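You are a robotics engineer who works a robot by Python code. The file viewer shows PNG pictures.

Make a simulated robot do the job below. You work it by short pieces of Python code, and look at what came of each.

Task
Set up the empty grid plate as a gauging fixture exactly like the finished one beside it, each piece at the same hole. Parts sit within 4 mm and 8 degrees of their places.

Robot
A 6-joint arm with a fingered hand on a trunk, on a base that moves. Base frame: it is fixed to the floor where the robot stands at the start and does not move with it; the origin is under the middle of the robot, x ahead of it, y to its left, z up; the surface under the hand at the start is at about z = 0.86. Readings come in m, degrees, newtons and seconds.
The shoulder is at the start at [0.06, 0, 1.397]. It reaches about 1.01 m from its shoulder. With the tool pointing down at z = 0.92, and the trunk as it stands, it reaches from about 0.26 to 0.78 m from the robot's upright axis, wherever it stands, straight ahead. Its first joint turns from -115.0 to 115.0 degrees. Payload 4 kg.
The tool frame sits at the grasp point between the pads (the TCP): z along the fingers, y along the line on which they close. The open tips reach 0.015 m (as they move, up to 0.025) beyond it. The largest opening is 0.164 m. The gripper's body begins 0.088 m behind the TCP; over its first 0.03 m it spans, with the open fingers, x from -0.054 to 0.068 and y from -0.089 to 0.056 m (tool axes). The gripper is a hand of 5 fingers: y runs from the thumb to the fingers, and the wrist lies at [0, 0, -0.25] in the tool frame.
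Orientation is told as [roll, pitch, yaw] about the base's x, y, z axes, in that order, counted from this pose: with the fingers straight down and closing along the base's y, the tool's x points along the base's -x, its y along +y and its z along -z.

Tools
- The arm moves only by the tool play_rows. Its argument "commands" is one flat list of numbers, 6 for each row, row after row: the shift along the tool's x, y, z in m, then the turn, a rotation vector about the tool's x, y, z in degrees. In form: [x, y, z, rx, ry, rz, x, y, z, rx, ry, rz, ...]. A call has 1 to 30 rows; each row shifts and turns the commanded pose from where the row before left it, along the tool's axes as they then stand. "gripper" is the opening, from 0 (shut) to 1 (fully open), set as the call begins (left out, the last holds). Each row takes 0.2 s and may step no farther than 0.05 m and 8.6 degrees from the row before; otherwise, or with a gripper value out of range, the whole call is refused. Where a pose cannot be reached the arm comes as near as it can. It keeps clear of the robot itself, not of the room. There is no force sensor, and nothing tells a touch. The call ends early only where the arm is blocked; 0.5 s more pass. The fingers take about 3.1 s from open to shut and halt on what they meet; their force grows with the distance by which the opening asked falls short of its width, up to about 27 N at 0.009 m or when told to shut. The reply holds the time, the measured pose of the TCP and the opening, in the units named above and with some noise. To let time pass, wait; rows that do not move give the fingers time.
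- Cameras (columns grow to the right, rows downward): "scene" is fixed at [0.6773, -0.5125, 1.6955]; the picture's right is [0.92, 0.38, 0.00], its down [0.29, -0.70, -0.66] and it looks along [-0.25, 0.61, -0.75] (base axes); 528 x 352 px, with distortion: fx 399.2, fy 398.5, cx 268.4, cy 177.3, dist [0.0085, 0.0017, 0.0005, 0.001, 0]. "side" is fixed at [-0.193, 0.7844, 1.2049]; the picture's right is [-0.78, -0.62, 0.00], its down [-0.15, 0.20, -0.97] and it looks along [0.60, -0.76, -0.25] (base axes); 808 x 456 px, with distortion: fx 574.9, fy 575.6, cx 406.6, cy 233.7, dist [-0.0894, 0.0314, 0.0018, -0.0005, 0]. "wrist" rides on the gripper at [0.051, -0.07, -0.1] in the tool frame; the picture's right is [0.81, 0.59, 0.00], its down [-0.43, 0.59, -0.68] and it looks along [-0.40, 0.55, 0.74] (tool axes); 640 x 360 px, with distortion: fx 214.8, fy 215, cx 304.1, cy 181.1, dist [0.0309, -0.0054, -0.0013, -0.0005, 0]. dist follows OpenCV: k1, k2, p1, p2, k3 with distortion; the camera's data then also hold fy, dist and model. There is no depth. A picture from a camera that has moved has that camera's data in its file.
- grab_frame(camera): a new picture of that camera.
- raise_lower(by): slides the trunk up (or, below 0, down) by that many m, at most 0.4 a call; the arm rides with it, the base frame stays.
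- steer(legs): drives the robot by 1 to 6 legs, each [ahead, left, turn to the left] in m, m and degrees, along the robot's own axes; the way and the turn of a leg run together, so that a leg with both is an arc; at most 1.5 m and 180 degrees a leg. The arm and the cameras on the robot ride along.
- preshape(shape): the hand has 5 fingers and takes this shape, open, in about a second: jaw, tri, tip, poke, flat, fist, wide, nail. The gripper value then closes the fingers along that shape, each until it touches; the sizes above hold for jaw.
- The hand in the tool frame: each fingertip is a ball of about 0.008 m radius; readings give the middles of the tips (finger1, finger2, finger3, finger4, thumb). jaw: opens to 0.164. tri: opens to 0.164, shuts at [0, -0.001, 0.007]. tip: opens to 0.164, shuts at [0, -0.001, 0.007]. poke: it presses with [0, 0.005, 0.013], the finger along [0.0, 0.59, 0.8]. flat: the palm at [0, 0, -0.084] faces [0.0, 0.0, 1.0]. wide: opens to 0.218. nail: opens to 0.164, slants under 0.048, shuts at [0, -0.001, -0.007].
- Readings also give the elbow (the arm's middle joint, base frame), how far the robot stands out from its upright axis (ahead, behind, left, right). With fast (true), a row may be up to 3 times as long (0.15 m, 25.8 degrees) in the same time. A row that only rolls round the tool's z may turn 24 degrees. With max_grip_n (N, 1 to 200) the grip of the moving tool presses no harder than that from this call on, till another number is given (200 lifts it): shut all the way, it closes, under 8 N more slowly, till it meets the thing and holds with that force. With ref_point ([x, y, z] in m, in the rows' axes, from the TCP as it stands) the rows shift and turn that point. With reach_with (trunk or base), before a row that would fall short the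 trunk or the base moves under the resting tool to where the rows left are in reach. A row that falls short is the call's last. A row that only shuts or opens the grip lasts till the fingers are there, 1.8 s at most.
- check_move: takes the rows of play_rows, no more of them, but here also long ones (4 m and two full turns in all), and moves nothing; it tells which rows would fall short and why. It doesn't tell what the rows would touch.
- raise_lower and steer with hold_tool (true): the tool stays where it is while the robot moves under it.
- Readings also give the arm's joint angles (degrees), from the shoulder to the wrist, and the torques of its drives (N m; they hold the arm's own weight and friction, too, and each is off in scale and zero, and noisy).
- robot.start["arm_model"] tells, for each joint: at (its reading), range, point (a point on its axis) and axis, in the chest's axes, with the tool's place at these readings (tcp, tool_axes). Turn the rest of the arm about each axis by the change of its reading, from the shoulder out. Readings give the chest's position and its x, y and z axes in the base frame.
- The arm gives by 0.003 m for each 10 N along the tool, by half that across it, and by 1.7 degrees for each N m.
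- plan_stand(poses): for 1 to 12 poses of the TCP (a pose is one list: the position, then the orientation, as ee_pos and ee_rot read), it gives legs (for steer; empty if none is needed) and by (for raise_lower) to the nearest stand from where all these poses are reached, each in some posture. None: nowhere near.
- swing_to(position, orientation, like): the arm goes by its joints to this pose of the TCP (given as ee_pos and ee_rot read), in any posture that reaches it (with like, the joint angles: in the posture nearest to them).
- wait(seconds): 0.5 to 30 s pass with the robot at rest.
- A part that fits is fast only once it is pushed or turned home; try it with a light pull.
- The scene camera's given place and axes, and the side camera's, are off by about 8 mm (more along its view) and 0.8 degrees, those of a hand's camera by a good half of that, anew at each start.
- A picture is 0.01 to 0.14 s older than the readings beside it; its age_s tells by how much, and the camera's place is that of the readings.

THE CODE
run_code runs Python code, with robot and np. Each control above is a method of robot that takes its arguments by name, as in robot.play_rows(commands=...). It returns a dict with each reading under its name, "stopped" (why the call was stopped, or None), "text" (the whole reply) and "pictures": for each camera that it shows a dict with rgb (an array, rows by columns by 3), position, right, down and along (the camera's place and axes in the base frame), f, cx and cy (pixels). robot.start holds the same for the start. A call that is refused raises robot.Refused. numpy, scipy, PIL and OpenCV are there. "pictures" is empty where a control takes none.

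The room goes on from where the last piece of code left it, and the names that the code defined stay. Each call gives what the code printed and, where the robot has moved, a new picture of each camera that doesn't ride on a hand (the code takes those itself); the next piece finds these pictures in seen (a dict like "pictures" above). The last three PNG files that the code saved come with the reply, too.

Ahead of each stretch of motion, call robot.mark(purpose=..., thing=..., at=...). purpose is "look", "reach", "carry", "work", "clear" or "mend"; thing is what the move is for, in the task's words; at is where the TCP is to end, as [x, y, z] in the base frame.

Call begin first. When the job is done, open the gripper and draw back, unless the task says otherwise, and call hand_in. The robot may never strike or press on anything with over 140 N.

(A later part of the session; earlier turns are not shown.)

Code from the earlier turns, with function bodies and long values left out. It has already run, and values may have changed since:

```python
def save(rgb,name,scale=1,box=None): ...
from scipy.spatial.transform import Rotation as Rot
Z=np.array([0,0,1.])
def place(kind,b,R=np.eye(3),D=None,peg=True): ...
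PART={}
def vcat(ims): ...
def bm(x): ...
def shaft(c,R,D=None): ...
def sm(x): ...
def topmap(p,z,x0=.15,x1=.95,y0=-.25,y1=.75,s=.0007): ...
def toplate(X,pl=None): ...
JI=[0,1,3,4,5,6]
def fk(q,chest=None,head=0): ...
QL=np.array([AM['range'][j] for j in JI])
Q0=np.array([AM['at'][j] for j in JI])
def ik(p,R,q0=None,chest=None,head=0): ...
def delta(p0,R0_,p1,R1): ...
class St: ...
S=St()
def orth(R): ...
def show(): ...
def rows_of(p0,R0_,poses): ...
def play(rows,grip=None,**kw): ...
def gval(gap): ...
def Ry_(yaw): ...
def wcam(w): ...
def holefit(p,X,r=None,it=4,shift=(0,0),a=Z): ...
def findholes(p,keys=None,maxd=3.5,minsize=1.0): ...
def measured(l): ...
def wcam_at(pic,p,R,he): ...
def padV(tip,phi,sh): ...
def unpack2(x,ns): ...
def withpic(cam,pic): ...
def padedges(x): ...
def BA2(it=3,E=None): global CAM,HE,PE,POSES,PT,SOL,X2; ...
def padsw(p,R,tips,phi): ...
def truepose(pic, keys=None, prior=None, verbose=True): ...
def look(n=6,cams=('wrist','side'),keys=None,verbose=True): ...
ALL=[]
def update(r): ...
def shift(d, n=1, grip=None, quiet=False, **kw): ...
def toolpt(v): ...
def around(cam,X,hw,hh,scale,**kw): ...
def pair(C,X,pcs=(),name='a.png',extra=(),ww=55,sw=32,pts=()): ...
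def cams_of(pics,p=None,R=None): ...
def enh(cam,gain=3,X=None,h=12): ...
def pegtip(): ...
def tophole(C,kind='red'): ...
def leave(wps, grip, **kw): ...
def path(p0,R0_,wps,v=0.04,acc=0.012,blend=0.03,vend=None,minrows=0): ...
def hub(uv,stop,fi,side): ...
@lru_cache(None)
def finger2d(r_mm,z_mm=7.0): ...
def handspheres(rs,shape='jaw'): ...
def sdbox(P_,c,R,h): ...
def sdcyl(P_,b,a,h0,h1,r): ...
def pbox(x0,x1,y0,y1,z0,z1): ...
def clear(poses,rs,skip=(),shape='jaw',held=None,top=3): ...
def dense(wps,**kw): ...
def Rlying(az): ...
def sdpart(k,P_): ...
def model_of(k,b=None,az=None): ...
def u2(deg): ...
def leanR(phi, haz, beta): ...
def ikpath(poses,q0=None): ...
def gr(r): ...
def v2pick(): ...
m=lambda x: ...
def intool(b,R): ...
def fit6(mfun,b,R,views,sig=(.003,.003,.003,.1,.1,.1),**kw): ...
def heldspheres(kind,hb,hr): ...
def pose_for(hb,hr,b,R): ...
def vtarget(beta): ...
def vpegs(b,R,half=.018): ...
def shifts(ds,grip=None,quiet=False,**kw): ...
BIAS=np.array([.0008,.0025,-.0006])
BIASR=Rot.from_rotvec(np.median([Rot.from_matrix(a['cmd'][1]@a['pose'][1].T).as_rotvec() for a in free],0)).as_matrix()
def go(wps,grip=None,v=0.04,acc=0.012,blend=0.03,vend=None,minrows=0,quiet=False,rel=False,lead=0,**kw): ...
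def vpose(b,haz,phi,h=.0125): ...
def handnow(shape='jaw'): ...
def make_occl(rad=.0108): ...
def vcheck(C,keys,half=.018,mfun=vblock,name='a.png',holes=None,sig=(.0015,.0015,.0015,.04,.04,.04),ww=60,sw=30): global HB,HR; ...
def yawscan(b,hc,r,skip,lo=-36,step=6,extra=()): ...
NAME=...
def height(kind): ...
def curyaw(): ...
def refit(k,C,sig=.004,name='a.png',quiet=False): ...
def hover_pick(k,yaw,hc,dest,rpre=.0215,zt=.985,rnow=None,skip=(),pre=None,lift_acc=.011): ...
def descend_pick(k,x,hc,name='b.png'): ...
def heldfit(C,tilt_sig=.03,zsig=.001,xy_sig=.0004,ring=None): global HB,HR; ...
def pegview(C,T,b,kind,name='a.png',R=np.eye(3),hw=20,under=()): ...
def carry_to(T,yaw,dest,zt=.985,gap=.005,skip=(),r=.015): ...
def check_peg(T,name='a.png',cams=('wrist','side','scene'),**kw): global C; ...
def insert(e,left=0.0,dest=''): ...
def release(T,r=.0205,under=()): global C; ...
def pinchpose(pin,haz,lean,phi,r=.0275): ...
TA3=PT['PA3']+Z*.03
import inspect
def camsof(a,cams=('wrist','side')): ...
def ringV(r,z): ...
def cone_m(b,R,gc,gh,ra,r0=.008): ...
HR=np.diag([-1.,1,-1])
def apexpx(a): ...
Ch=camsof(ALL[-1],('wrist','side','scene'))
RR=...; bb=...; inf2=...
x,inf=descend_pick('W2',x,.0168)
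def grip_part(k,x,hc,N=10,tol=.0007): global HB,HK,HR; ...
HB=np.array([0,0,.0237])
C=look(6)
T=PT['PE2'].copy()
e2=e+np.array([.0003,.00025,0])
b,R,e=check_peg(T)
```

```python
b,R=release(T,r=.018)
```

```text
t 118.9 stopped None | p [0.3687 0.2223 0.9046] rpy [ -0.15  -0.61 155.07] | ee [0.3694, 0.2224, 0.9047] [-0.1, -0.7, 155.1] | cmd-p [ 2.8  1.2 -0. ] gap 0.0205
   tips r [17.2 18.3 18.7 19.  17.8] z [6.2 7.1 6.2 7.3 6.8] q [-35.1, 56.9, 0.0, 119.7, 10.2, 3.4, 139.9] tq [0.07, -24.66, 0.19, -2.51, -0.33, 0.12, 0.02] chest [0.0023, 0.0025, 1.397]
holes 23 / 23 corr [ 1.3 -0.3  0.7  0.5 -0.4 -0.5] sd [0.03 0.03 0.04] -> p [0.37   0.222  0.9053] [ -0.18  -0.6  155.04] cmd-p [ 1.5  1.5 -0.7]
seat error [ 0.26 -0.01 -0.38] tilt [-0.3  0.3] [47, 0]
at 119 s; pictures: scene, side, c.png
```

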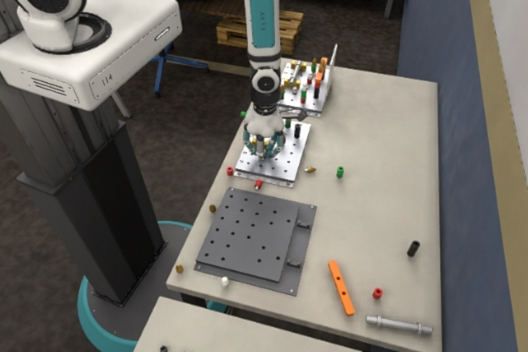

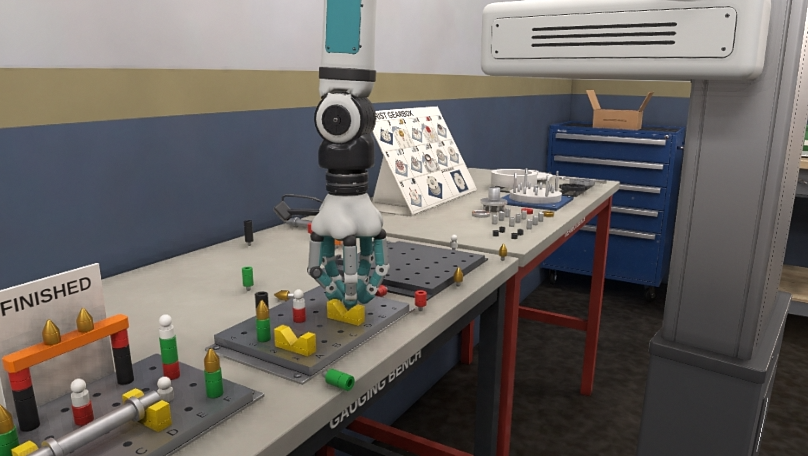

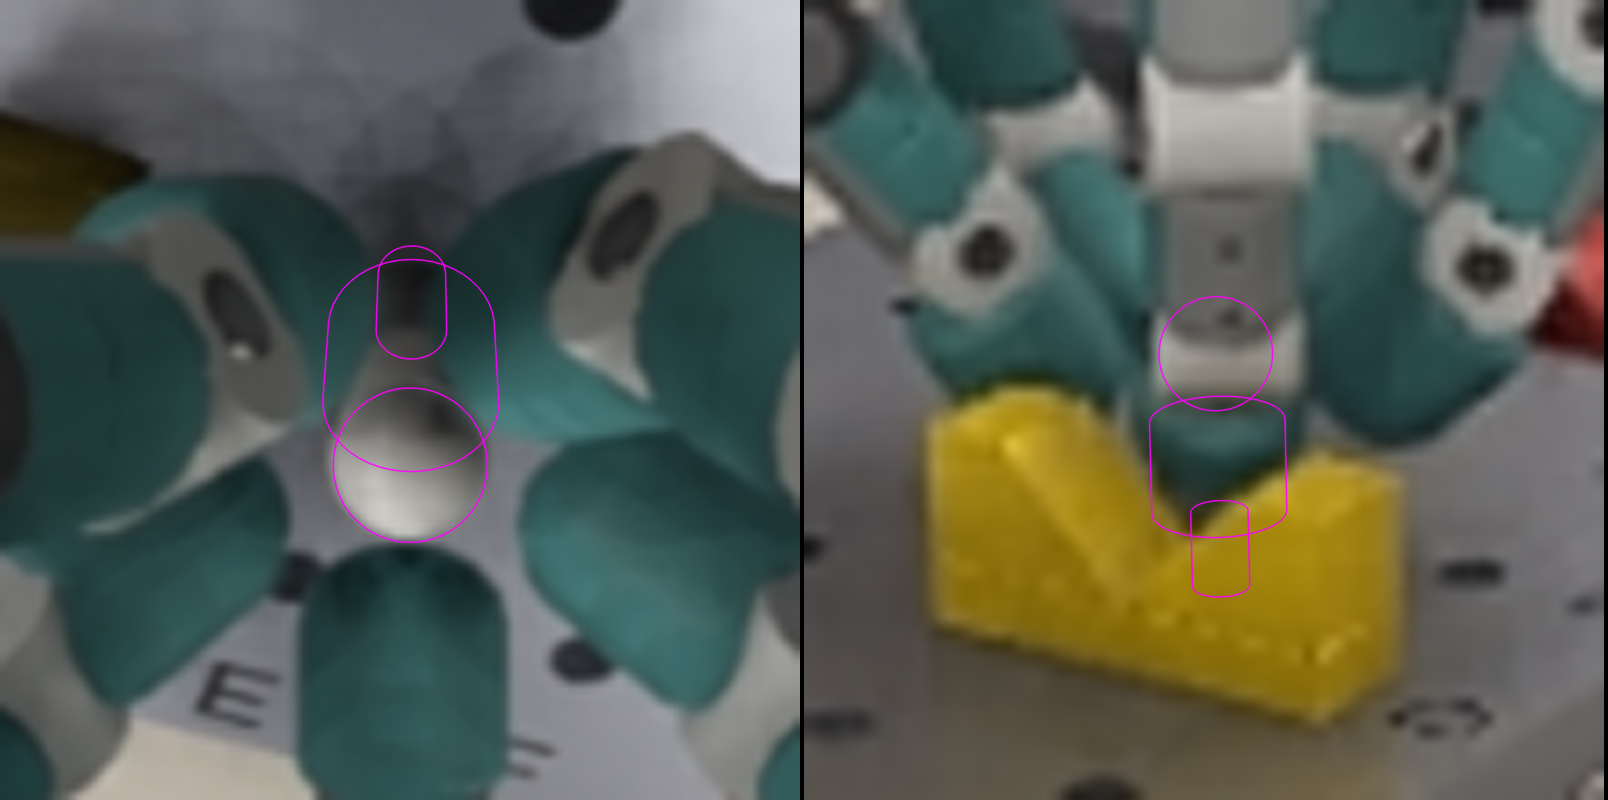

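```python
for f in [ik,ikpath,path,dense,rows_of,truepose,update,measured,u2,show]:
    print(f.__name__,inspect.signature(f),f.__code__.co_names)
print(robot.start['arm_model'])
for k,hc in (('K2',.032),('R4',.014)):
    b=PART[k]['b']
    print(k,robot.plan_stand(poses=[[*map(float,b+Z*(hc+.007)),0,0,170],[*map(float,b+Z*(hc+.06)),0,0,170],[*map(float,PT['PE4']+Z*.04),0,0,170]]).get('text'))
```

```text
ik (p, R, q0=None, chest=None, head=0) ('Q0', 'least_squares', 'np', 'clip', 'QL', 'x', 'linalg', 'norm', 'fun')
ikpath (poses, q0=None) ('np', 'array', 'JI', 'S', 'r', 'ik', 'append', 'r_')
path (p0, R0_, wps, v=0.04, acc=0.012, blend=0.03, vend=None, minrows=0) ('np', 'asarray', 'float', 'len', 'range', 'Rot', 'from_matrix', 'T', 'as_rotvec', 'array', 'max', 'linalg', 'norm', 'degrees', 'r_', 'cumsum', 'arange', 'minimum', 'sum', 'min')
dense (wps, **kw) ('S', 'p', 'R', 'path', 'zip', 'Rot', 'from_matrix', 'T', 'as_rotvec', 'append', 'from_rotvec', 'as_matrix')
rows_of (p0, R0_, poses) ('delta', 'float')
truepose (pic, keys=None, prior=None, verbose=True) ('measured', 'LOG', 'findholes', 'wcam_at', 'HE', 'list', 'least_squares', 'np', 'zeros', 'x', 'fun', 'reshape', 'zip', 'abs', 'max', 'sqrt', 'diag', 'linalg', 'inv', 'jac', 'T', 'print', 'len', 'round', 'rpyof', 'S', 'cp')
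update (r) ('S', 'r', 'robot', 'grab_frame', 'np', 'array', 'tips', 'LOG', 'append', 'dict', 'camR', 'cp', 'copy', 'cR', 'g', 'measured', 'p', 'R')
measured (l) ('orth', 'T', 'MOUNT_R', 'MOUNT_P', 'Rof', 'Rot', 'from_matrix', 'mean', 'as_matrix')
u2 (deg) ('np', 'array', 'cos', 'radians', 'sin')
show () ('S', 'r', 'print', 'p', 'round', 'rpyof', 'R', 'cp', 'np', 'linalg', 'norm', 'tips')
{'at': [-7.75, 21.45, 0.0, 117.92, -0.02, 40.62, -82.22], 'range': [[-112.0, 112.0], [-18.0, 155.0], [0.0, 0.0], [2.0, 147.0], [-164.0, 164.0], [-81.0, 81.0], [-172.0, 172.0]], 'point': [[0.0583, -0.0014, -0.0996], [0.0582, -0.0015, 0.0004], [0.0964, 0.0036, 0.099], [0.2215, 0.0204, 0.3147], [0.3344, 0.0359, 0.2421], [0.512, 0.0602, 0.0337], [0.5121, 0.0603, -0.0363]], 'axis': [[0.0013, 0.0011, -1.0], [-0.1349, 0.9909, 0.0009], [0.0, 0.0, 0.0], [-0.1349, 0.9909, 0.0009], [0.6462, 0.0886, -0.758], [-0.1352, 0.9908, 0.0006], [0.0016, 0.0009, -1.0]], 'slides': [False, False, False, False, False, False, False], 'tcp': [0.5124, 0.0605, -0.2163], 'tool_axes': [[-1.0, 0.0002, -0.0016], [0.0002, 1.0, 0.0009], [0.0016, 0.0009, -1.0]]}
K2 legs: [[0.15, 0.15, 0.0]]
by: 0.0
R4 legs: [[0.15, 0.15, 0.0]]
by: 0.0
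at 119 s; pictures: scene, side
```

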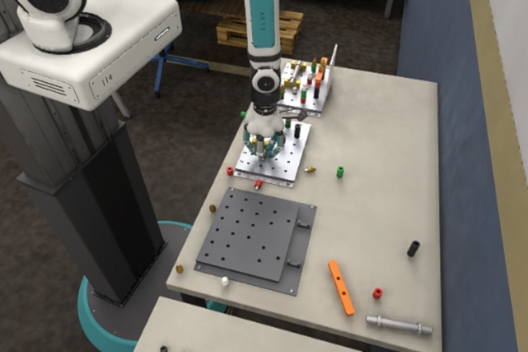

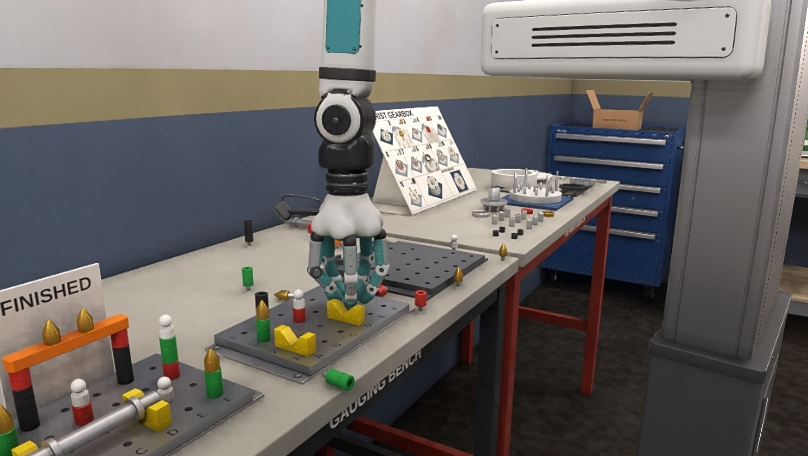

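```python
print(Q0,JI,QL)
ch0=np.array([.003,.0025,1.397])
def radlean(p,yaw,lean,ch=ch0):
    az=np.arctan2(p[1]-ch[1],p[0]-ch[0]-.058); ax=np.array([np.sin(az),-np.cos(az),0])  # fingers point outward
    return Rot.from_rotvec(ax*np.radians(lean)).as_matrix()@Ry_(yaw)
print(radlean(np.array([.8,0,.9]),170,10)[:,2])
print(ik(S.p,S.R,chest=ch0))
for k,hc in (('K2',.032),('R4',.014)):
  b=PART[k]['b']
  for dx,dy in ((0,0),(.025,0),(.06,.08)):
    for dz in (0,-.1,-.2):
      o=[]
      for lean in (0,5,10,15):
        ch=ch0+[dx,dy,dz]; p=b+Z*(hc+.007); q=ik(p,radlean(p,170,lean,ch),q0=np.array([-5,70,70,0,30,100.]),chest=ch)
        o.append((lean,int(q[0][2]),int(q[0][4]),round(float(q[1])*1000,1)))
      print(k,dx,dy,dz,o)
```

```text
[ -7.75  21.45 117.92  -0.02  40.62 -82.22] [0, 1, 3, 4, 5, 6] [[-112.  112.]
 [ -18.  155.]
 [   2.  147.]
 [-164.  164.]
 [ -81.   81.]
 [-172.  172.]]
[ 0.17364718 -0.00058744 -0.98480775]
(array([ -34.97092753,   57.04941333,  119.6291571 , -164.        ,   -3.44179096,  -46.03723897]), np.float64(1.253650715391783))
K2 0 0 0 [(0, 11, 62, 18497.4), (5, 11, 60, 5331.5), (10, 31, 46, 0.0), (15, 44, 34, 0.0)]
K2 0 0 -0.1 [(0, 11, 73, 2778.9), (5, 36, 57, 0.0), (10, 48, 46, 0.0), (15, 56, 36, 0.0)]
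K2 0 0 -0.2 [(0, 27, 74, 0.0), (5, 43, 61, 0.0), (10, 53, 51, 0.0), (15, 61, 42, 0.0)]
K2 0.025 0 0 [(0, 11, 65, 3143.9), (5, 35, 50, 0.0), (10, 46, 38, 0.0), (15, 55, 29, 0.0)]
K2 0.025 0 -0.1 [(0, 38, 61, 0.0), (5, 49, 50, 0.0), (10, 58, 41, 0.0), (15, 65, 32, 0.0)]
K2 0.025 0 -0.2 [(0, 45, 65, 0.0), (5, 55, 56, 0.0), (10, 63, 47, 0.0), (15, 70, 38, 0.0)]
K2 0.06 0.08 0 [(0, 45, 49, 0.0), (5, 54, 39, 0.0), (10, 61, 30, 0.0), (15, 68, 21, 0.0)]
K2 0.06 0.08 -0.1 [(0, 56, 52, 0.0), (5, 64, 43, 0.0), (10, 71, 34, 0.0), (15, 77, 26, 0.0)]
K2 0.06 0.08 -0.2 [(0, 61, 58, 0.0), (5, 69, 49, 0.0), (10, 75, 41, 0.0), (15, 81, 33, 0.0)]
R4 0 0 0 [(0, 33, 54, 0.0), (5, 46, 42, 0.0), (10, 55, 32, 0.0), (15, 61, 23, 0.0)]
R4 0 0 -0.1 [(0, 50, 54, 0.0), (5, 58, 44, 0.0), (10, 66, 35, 0.0), (15, 72, 27, 0.0)]
R4 0 0 -0.2 [(0, 56, 59, 0.0), (5, 64, 50, 0.0), (10, 71, 41, 0.0), (15, 77, 33, 0.0)]
R4 0.025 0 0 [(0, 47, 47, 0.0), (5, 56, 37, 0.0), (10, 63, 28, 0.0), (15, 69, 19, 0.0)]
R4 0.025 0 -0.1 [(0, 60, 49, 0.0), (5, 67, 40, 0.0), (10, 73, 31, 0.0), (15, 79, 23, 0.0)]
R4 0.025 0 -0.2 [(0, 65, 54, 0.0), (5, 72, 46, 0.0), (10, 78, 38, 0.0), (15, 83, 30, 0.0)]
R4 0.06 0.08 0 [(0, 56, 42, 0.0), (5, 64, 33, 0.0), (10, 70, 24, 0.0), (15, 75, 15, 0.0)]
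R4 0.06 0.08 -0.1 [(0, 67, 45, 0.0), (5, 74, 36, 0.0), (10, 79, 28, 0.0), (15, 84, 20, 0.0)]
R4 0.06 0.08 -0.2 [(0, 72, 51, 0.0), (5, 78, 43, 0.0), (10, 84, 35, 0.0), (15, 89, 27, 0.0)]
at 119 s; pictures: none, as the robot has not moved
```

```python
def rowsfor(wps,**kw):
    p0,R0_=(S.cp-BIAS,BIASR.T@S.cR); poses=path(p0,R0_,wps,**kw)
    return rows_of(S.cp,S.cR,[(p+BIAS,BIASR@R) for p,R in poses]),poses
b=PART['K2']['b']; RK=radlean(b,-139,13)
pgK=b+Z*.032-RK@np.array([0,0,.007])
ph=b+Z*(.0445+.019)-RK@np.array([0,0,.007])
wps=[(np.r_[S.p[:2],.975],S.R),(np.r_[ph[:2]-[.012,0],.985],RK),(ph,RK)]; kw=dict(v=.04,acc=.011,vend=.003,blend=.04)
ds=dense(wps,**kw); print(clear(ds[:8],.018,skip=['W2']),clear(ds[8:],.022,skip=[]),clear([(pgK,RK)],.022,skip=['K2']))
rows,poses=rowsfor(wps+[(pgK,RK)],**kw); print(len(poses))
print(robot.check_move(commands=rows)['text'])
print(np.round(ikpath(poses),0)[::2])
```

```text
[(0.0, 'V2', 'f5.2', 0), (14.3, 'plate', 'f1.2', 0), (24.2, 'W1', 'f5.1', 0)] [(10.1, 'K2', 'f4.2', 67), (24.6, 'wall', 'f2.0', 67), (27.0, 'V2', 'f5.2', 0)] [(24.6, 'wall', 'f2.0', 0), (26.8, 'bench', 'f4.2', 0), (91.2, 'R4', 'f3.1', 0)]
20
every row is in reach
fingertips at the last pose, as now bent (base frame): [[0.818, 0.091, 0.905], [0.827, 0.072, 0.905], [0.811, 0.058, 0.901], [0.792, 0.069, 0.897], [0.797, 0.09, 0.899]]
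[[-35.  55. 120.   1.   4. 149.   0.]
 [-35.  48. 124.   2.   8. 146.   0.]
 [-29.  47. 119.  -5.  13. 139.   0.]
 [-23.  50. 111.  -9.  16. 125.   0.]
 [-18.  53. 102.  -9.  20. 109.   0.]
 [-13.  58.  91.  -7.  24.  92.   0.]
 [ -9.  64.  77.  -4.  29.  74.   0.]
 [ -6.  72.  59.  -1.  36.  57.   0.]
 [ -6.  82.  46.  -0.  38.  55.   0.]
 [ -6.  87.  41.  -0.  39.  55.   0.]]
at 119 s; pictures: scene, side
```

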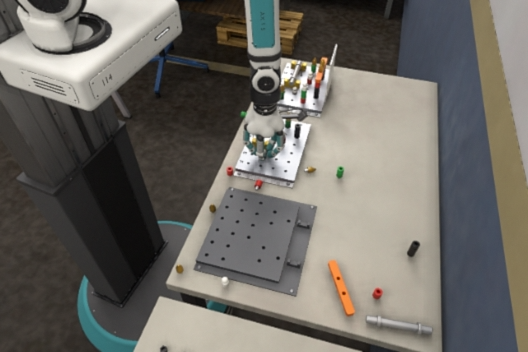

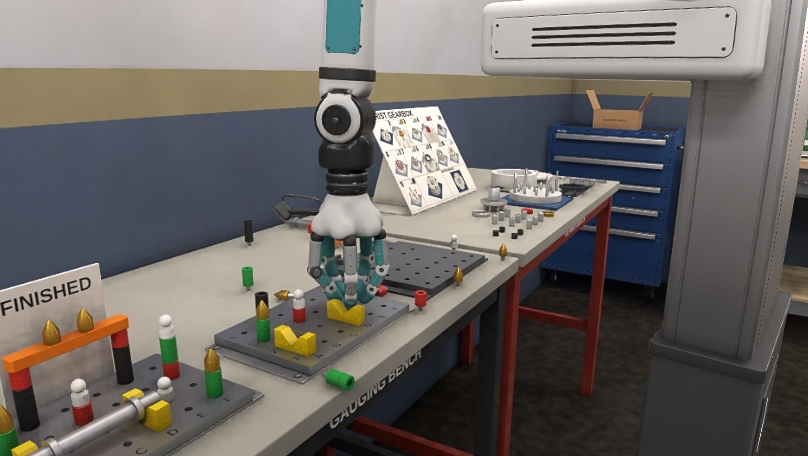

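```python
print(set(handspheres(.02)[2]))
print(clear(ds[:10],.018,skip=['V2','plate']))
robot.mark(purpose='reach',thing='black standoff for E4',at=[float(a) for a in pgK])
go(wps,**kw)
C=look(8,('wrist','side','scene')); x,inf=refit('K2',C); save(C['wrist']['rgb'],'c.png',2); CH_K2=C
```

```text
{'f1.2', 'f4.0', 'f4.1', 'cam', 'camarm', 'f5.1', 'f4.2', 'f3.1', 'f2.1', 'f5.2', 'f1.1', 'f1.0', 'f5.0', 'f3.2', 'wrist', 'f3.0', 'palm', 'f2.0', 'f2.2'}
[(2.5, 'W2', 'f2.2', 0), (24.2, 'W1', 'f5.1', 0), (27.1, 'flange', 'f1.2', 0)]
t 123.3 stopped None | p [0.8073 0.0754 0.9415] rpy [   7.22   10.78 -138.49] | ee [0.8068, 0.0763, 0.941] [7.2, 10.7, -138.4] | cmd-p [ 2.2  2.6 -1.3] gap 0.0196
   tips r [17.2 17.7 17.4 17.7 17.9] z [6.2 6.  7.3 6.9 5.8] q [-5.6, 81.4, 0.0, 47.7, 0.7, 37.9, 54.2] tq [0.09, -36.31, 0.24, -10.67, -0.29, -0.35, 0.01] chest [0.0028, 0.0017, 1.3974]
holes 0 / 0 corr [0. 0. 0. 0. 0. 0.] sd [0.6 0.6 0.6] -> p [0.8073 0.0754 0.9415] [   7.22   10.78 -138.49] cmd-p [ 2.2  2.6 -1.3]
K2 moved by [ 0.11  0.46 -0.04] -0.0 [96, 63, 28] 0.07 sd [0.04 0.08] in tool [-10.6  -7.3  69.9]
at 123 s; pictures: scene, side, a.png, c.png
```

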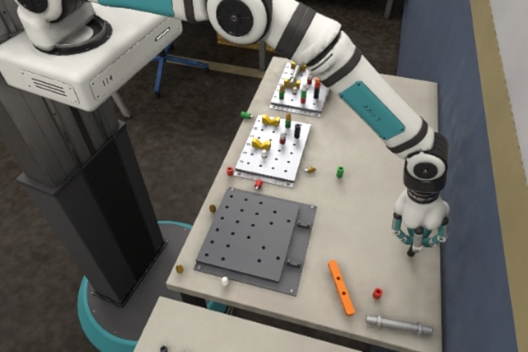

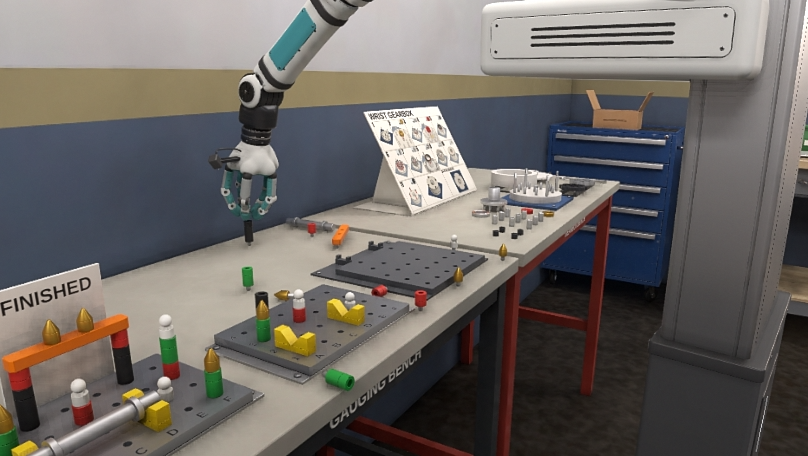

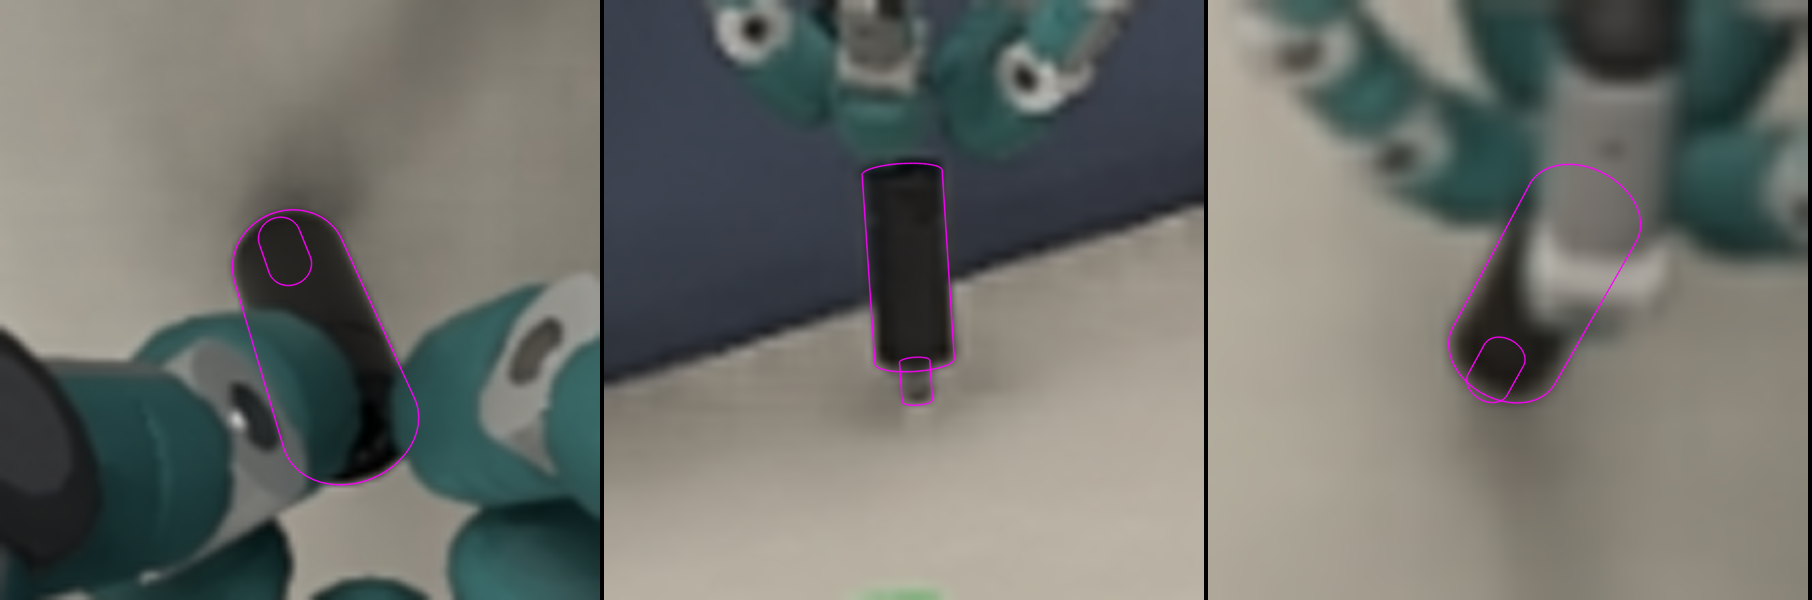

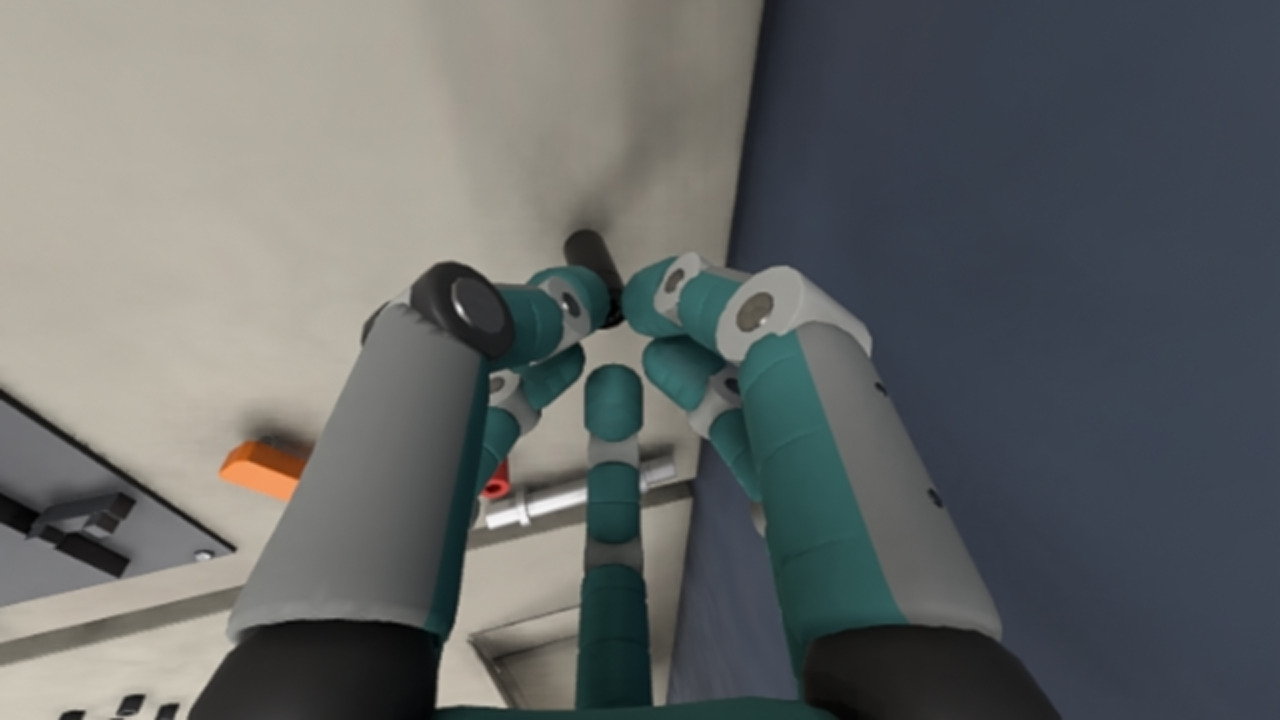

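```python
PART['K2']['b'][:2]=x[:2]; b=PART['K2']['b']
pgK=b+Z*.032-S.R@np.array([0,0,.007])
go([(pgK,S.R)],v=.011,acc=.003,rel=True,grip=gr(.023))
C=look(6,('wrist','side','scene')); x,inf=refit('K2',C,sig=.0015,name='b.png')
print('ring-axis',(toolpt([0,0,.0065])-x[:3])*1000)
```

```text
t 124.9 stopped None | p [0.8091 0.076  0.9089] rpy [   7.17   10.71 -138.55] | ee [0.8094, 0.0765, 0.9082] [7.2, 10.7, -138.5] | cmd-p [ 2.   2.2 -0.9] gap 0.0294
   tips r [22.8 23.  21.9 21.9 23.5] z [5.3 5.6 7.  6.9 6.6] q [-5.6, 87.2, 0.0, 41.3, 0.7, 38.4, 54.3] tq [-0.35, -36.65, 0.06, -10.52, -0.29, -0.33, 0.04] chest [0.0028, 0.0017, 1.3974]
holes 0 / 0 corr [0. 0. 0. 0. 0. 0.] sd [0.6 0.6 0.6] -> p [0.8091 0.076  0.9089] [   7.17   10.71 -138.55] cmd-p [ 2.   2.2 -0.9]
K2 moved by [0.14 0.18 0.08] 0.0 [169, 30, 0] 0.13 sd [0.07 0.18] in tool [-5.9 -3.9 37.7]
ring-axis [-0.08064135 -0.020404   31.99535055]
at 125 s; pictures: scene, side, b.png
```

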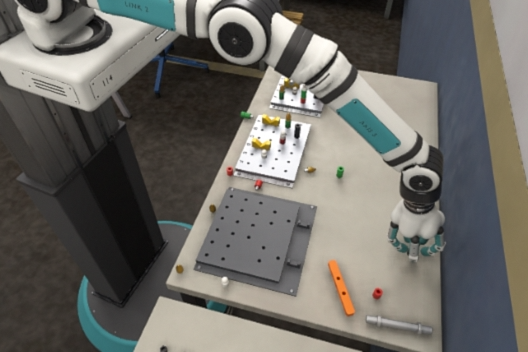

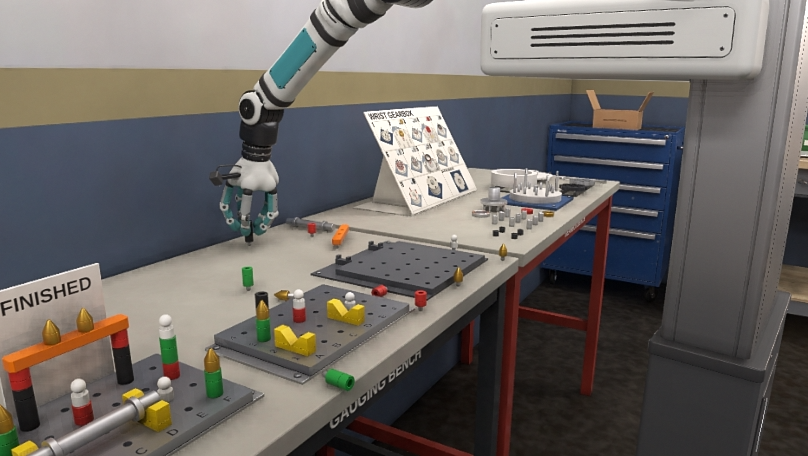

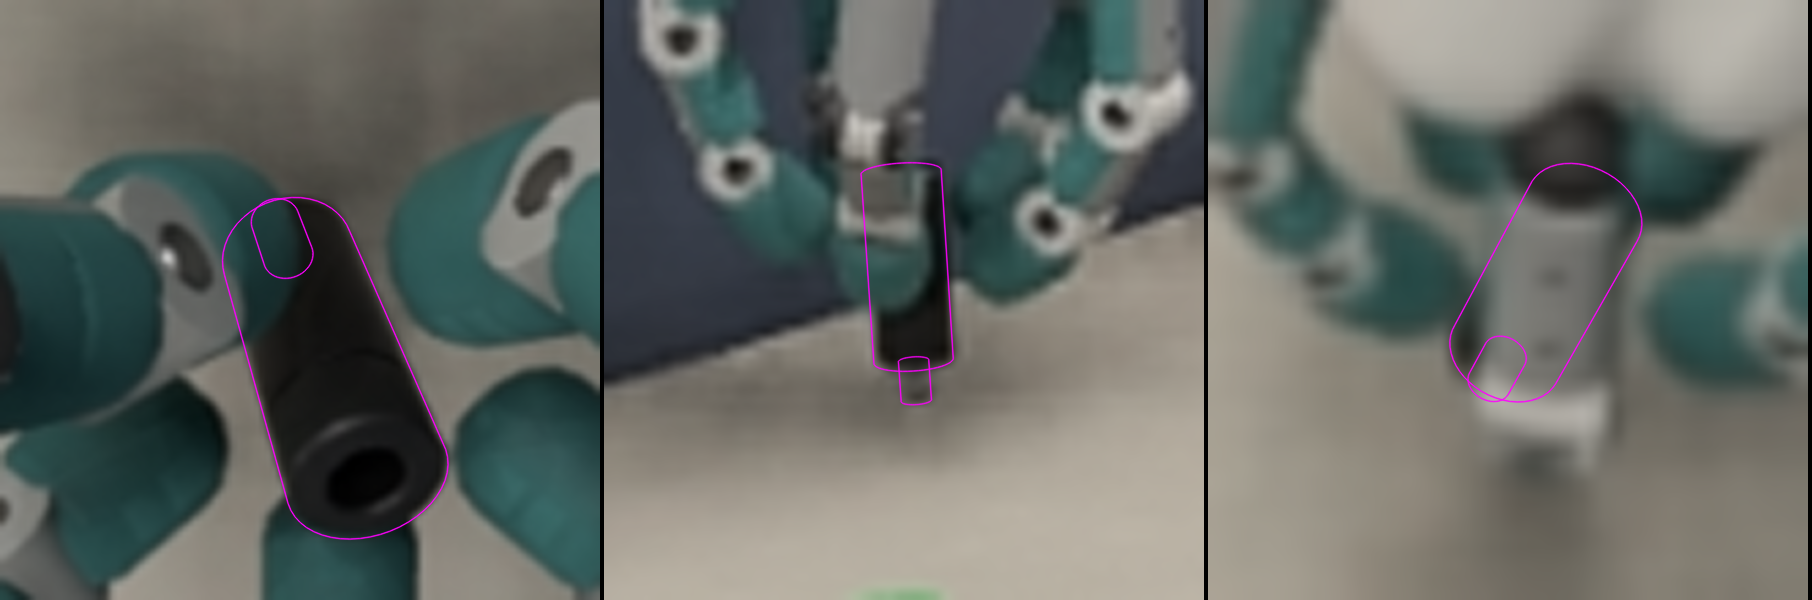

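```python
play([0.]*6,grip=0.0,max_grip_n=10); show()
HK='K2'; HB,HR=intool(PART['K2']['b'],np.eye(3))
C=look(8,('wrist','side','scene')); b,R=heldfit(C,tilt_sig=.08,xy_sig=.0006); pair(C,b+Z*.02,place('black',b,R),'b.png')
print('axis in tool',HR[:,2],np.degrees(np.arccos(-HR[2,2])))
```

```text
t 126.4 stopped None | p [0.809  0.076  0.9087] rpy [   7.17   10.7  -138.56] | ee [0.8093, 0.0764, 0.908] [7.2, 10.7, -138.5] | cmd-p [ 2.1  2.2 -0.6] gap 0.0137
   tips r [15.3 14.  13.6 13.4 15.1] z [6.2 5.9 5.7 6.4 6.4] q [-5.6, 87.2, 0.0, 41.4, 0.7, 38.4, 54.3] tq [-0.08, -37.5, -0.19, -10.78, -0.33, -0.33, 0.09] chest [0.0029, 0.0017, 1.3973]
holes 0 / 0 corr [0. 0. 0. 0. 0. 0.] sd [0.6 0.6 0.6] -> p [0.809  0.076  0.9087] [   7.17   10.7  -138.56] cmd-p [ 2.1  2.2 -0.6]
held: base in tool [-3.87 -1.41 37.85] tilt [-4.1  1.3] [105, 29, 0] 0.11 sd [0.2 0.1 0.2 3.8 3. ]
axis in tool [ 0.14672328  0.05987641 -0.98736371] 9.118131060504194
at 126 s; pictures: scene, side, b.png
```

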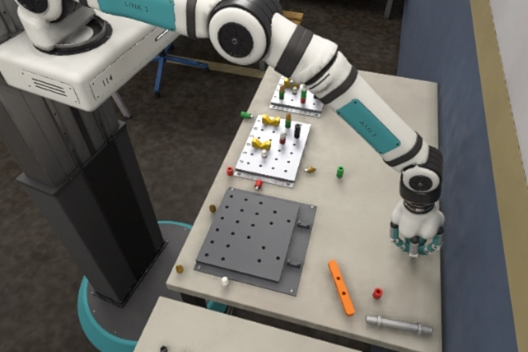

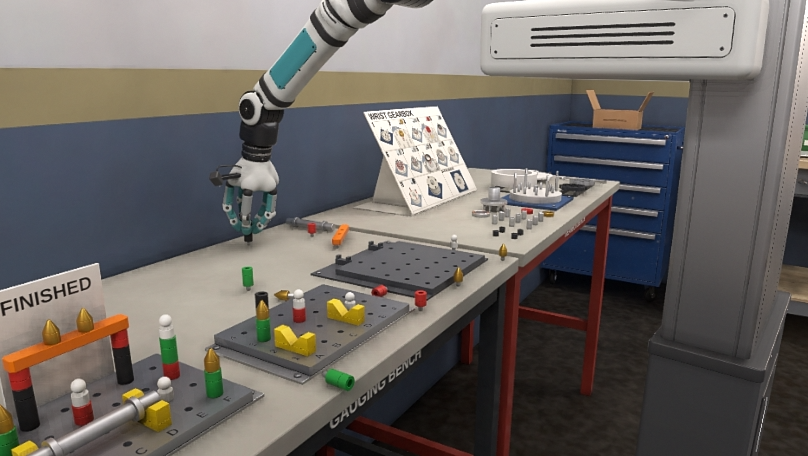

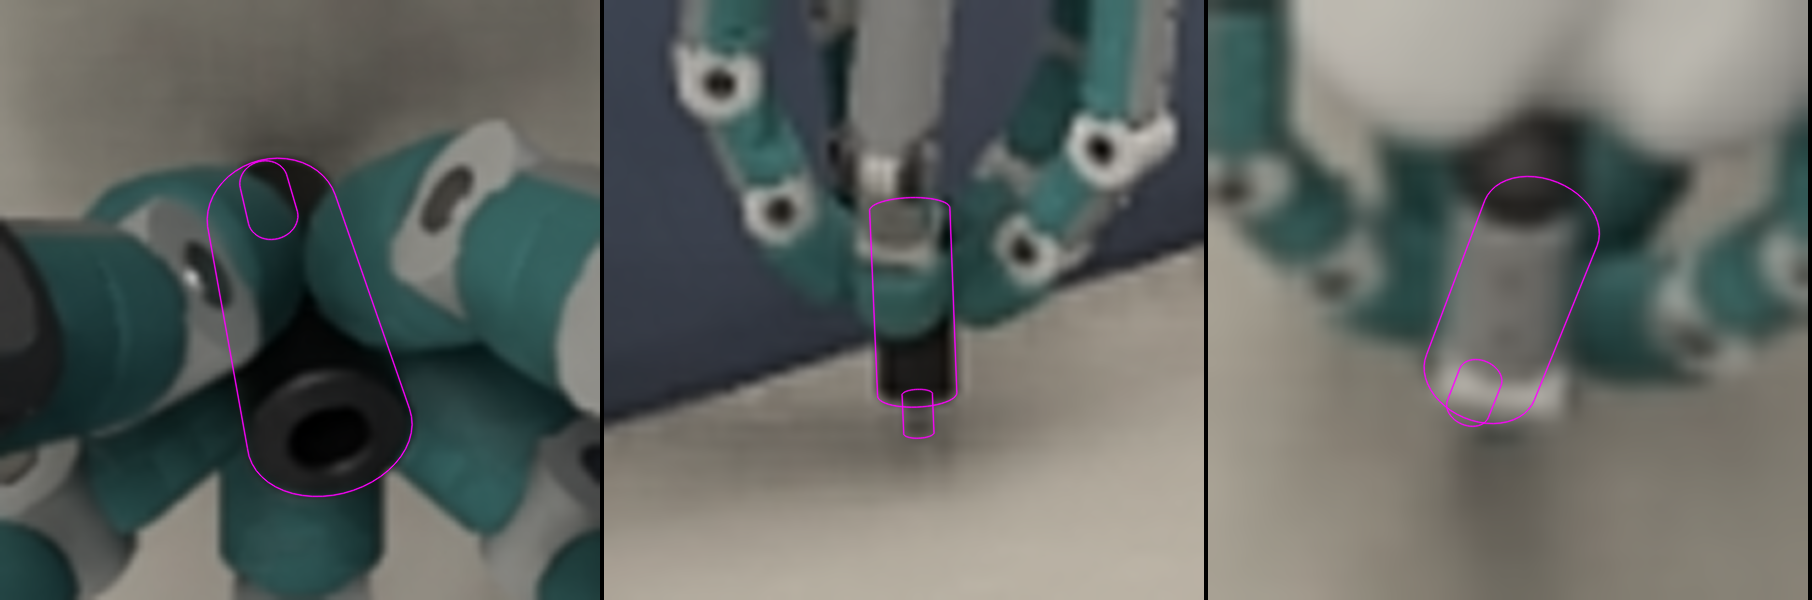

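```python
def rot_between(a,b):
    a=a/np.linalg.norm(a); b=b/np.linalg.norm(b); c=np.cross(a,b); s=np.linalg.norm(c)
    return np.eye(3) if s<1e-9 else Rot.from_rotvec(c/s*np.arctan2(s,a@b)).as_matrix()
def upright(R0,a=None):
    a=HR[:,2] if a is None else a
    return rot_between(R0@a,Z)@R0
def carry_R(T,R,dest,zt=.985,gap=.005,skip=(),r=.015,back=np.zeros(3),**ck):
    kind=PART[HK]['kind']; pp=T+Z*(.0095+gap)-R@HB
    wps=[(np.r_[S.p[:2],max(zt,S.p[2]+.03)]+back,S.R),(np.r_[pp[:2],max(zt,pp[2]+.03)],R),(pp,R)]; kw=dict(v=.035,acc=.010,vend=.003,blend=.03)
    ds=dense(wps,**kw); cl=clear(ds[4:],r,skip=[HK]+list(skip),held=heldspheres(kind,HB,HR)); print('path',cl); assert cl[0][0]>1.5
    robot.mark(purpose='carry',thing=NAME[kind]+' to '+dest,at=[float(a) for a in pp-Z*(.0095+gap)])
    go(wps,**kw); return check_peg(T,**ck)
T=PT['PE4'].copy()
aa=HR[:,2]*[.9,.9,1]
b,R,e=carry_R(T,upright(Ry_(-126),aa),'E4',zt=.975,gap=.006,back=np.array([-.01,0,0]),tilt_sig=.06,xy_sig=.0006)
print('axis in tool',HR[:,2],np.degrees(np.arccos(-HR[2,2])))
```

```text
path [(5.9, 'plate', 'held', 71), (14.2, 'bench', 'held', 0), (18.6, 'flange', 'held', 71)]
t 130.8 stopped None | p [0.4395 0.2311 0.9313] rpy [   2.98    7.45 -125.92] | ee [0.4394, 0.2313, 0.9306] [3.0, 7.4, -125.9] | cmd-p [ 1.2  2.3 -1.4] gap 0.0136
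   tips r [15.3 14.  11.9 13.4 15.1] z [6.2 5.9 5.8 6.4 6.4] q [-31.2, 54.0, 0.0, 117.4, 20.2, 0.5, 47.1] tq [0.14, -26.51, 0.22, -3.76, -0.39, -0.04, 0.07] chest [0.0017, 0.0023, 1.3978]
holes 14 / 14 corr [ 0.1  0.2 -0.  -0.1 -0.3  0.8] sd [0.08 0.05 0.13] -> p [0.4396 0.2313 0.9312] [   3.      7.45 -125.87] cmd-p [ 1.1  2.1 -1.4]
held: base in tool [-2.58 -0.93 37.69] tilt [-1.1  0.1] [101, 53, 2] 0.12 sd [0.1 0.1 0.2 3.9 4.8]
tip-hole [0.83 1.08 7.1 ]
axis in tool [ 0.11940088  0.03603591 -0.99219194] 7.164604487074688
at 131 s; pictures: scene, side, a.png
```

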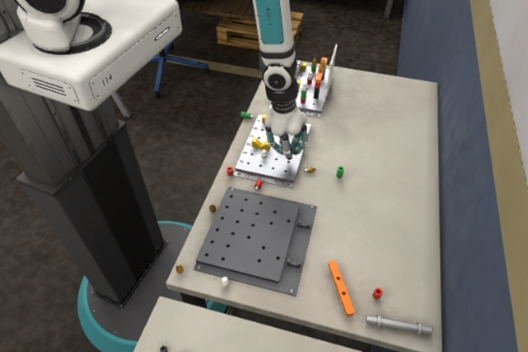

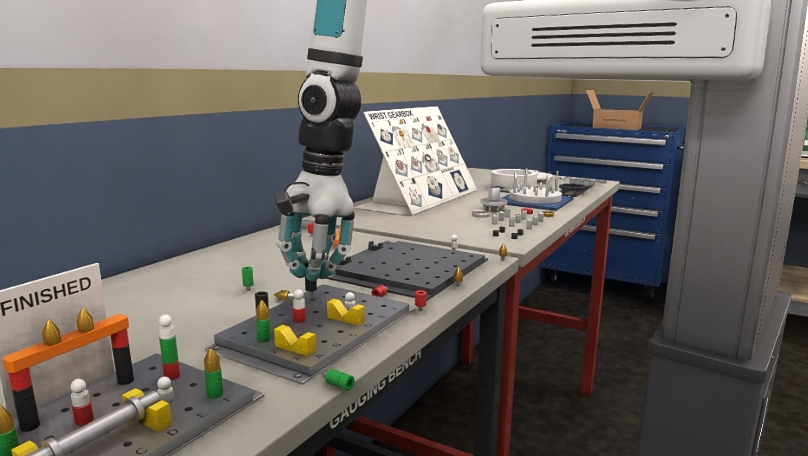

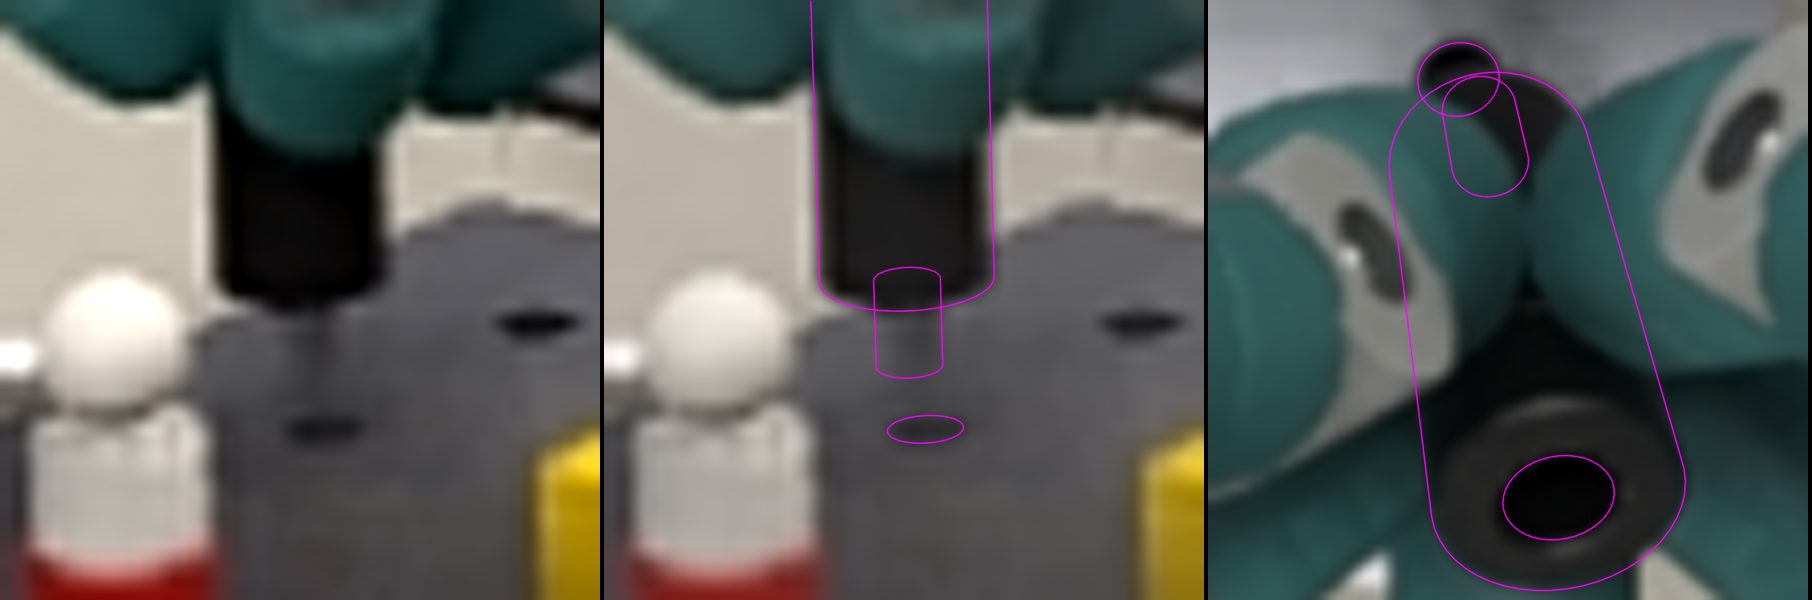

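```python
def insert_R(T,Rn,left=0.0005,dest='',above=.002,step=.004):
    tipt=HB-HR[:,2]*.0095
    p1=T+Z*above-Rn@tipt; down=above+.0095-left; n=max(2,int(np.ceil(down/step)))
    poses=[(p1,Rn)]+[(p1-Z*down*(i+1)/n,Rn) for i in range(n)]
    robot.mark(purpose='work',thing='seat the '+NAME[PART[HK]['kind']]+' in '+dest,at=[float(a) for a in poses[-1][0]])
    print(np.round(ikpath(poses),1)[[0,-1]])
    play(rows_of(S.p,S.R,poses)); show()
Rn=rot_between(R[:,2],np.array([.012,0.004,1]))@S.R
insert_R(T,Rn,.0007,'E4')
b,R,e=check_peg(T,tilt_sig=.05,xy_sig=.0006)
```

```text
[[-30.6  55.3 115.4  18.    3.1  48.8   0. ]
 [-30.6  57.  114.3  23.2   2.4  43.6   0. ]]
t 132.1 stopped None | p [0.4391 0.2311 0.9154] rpy [   1.51    6.48 -126.12] | ee [0.4393, 0.2316, 0.915] [1.5, 6.5, -126.0] | cmd-p [ 2.3  1.4 -1.4] gap 0.0136
   tips r [15.3 15.5 11.9 13.4 15.1] z [6.2 5.7 5.8 6.4 6.4] q [-30.6, 56.7, 0.0, 114.9, 35.2, 2.1, 31.6] tq [-1.18, -25.37, 0.03, -3.25, -0.38, 0.27, 0.09] chest [0.0018, 0.0021, 1.3978]
holes 13 / 13 corr [ 0.9 -0.1  0.2  0.3  0.9  0.6] sd [0.07 0.05 0.13] -> p [0.4399 0.231  0.9156] [   1.46    6.46 -126.09] cmd-p [ 1.4  1.5 -1.6]
held: base in tool [-2.76 -0.11 37.73] tilt [-0.2  1.1] [105, 52, 0] 0.14 sd [0.1 0.1 0.2 3.5 3.7]
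tip-hole [ 0.36  0.03 -8.63]
at 132 s; pictures: scene, side, a.png
```

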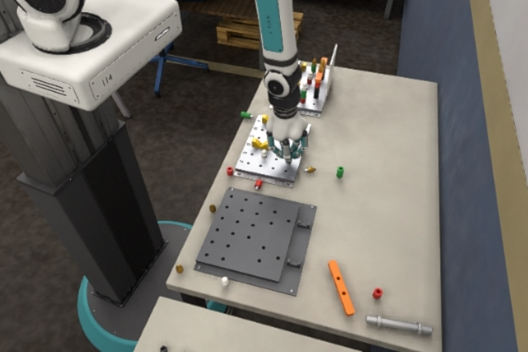

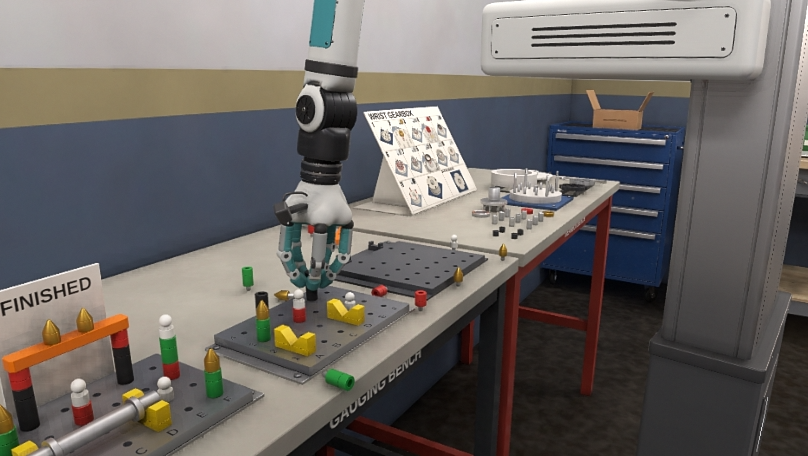

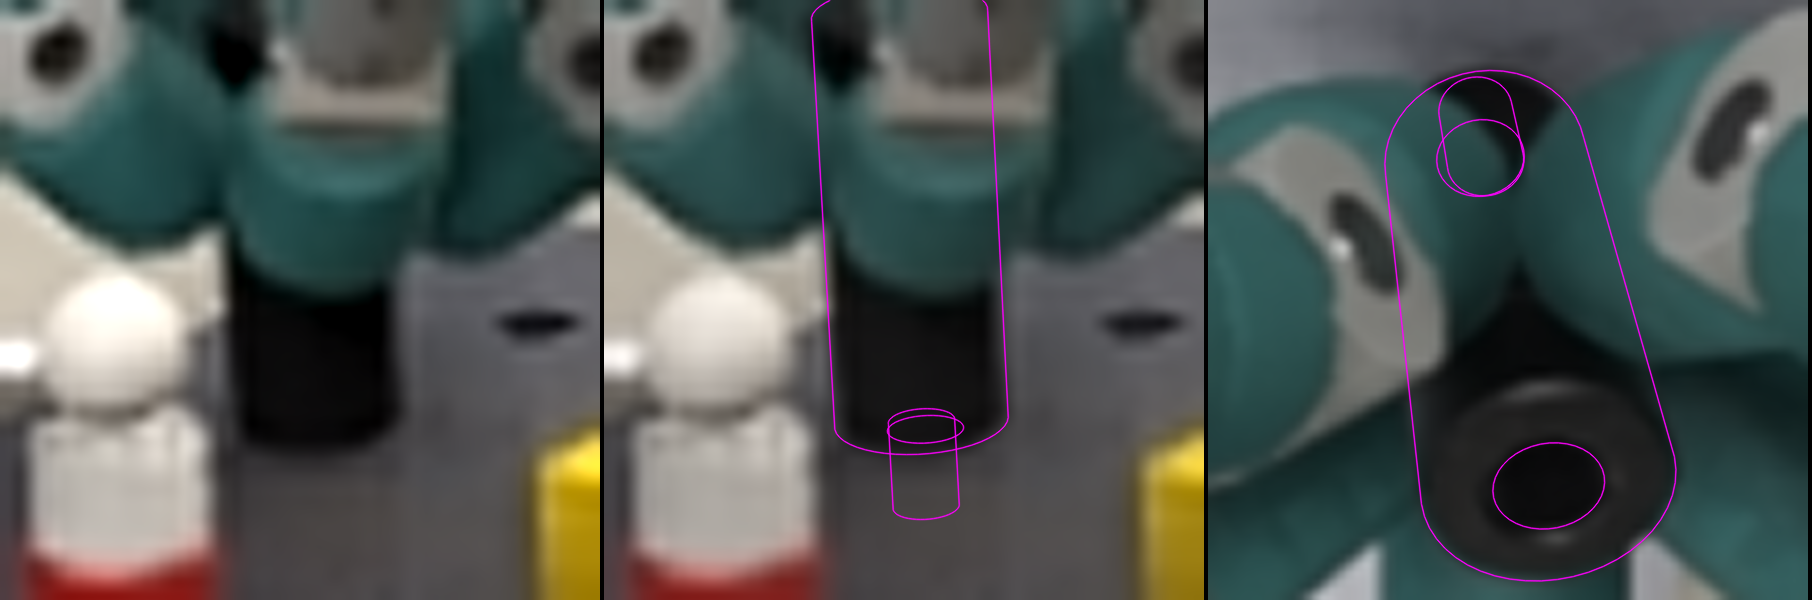

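```python
b,R=release(T,r=.022)
save(C['wrist']['rgb'],'a.png',2)
```

```text
t 133.9 stopped None | p [0.439  0.2309 0.9156] rpy [   1.43    6.42 -126.14] | ee [0.44, 0.2311, 0.9151] [1.4, 6.4, -126.1] | cmd-p [ 2.4  1.6 -1.6] gap 0.0273
   tips r [22.  20.9 21.8 21.1 21.5] z [5.6 7.7 7.1 6.7 7. ] q [-30.6, 56.7, 0.0, 115.0, 36.7, 2.1, 30.1] tq [-0.17, -25.88, -0.43, -3.49, -0.25, 0.0, 0.06] chest [0.0017, 0.0023, 1.3978]
holes 13 / 13 corr [ 0.   0.  -0.5  0.5 -0.2  1.5] sd [0.07 0.05 0.13] -> p [0.4391 0.231  0.9151] [   1.42    6.45 -126.05] cmd-p [ 2.3  1.6 -1.1]
seat error [ 0.37  0.2  -0.34] tilt [-0.8 -0.4] [124, 55]
at 134 s; pictures: scene, side, c.png, a.png
```

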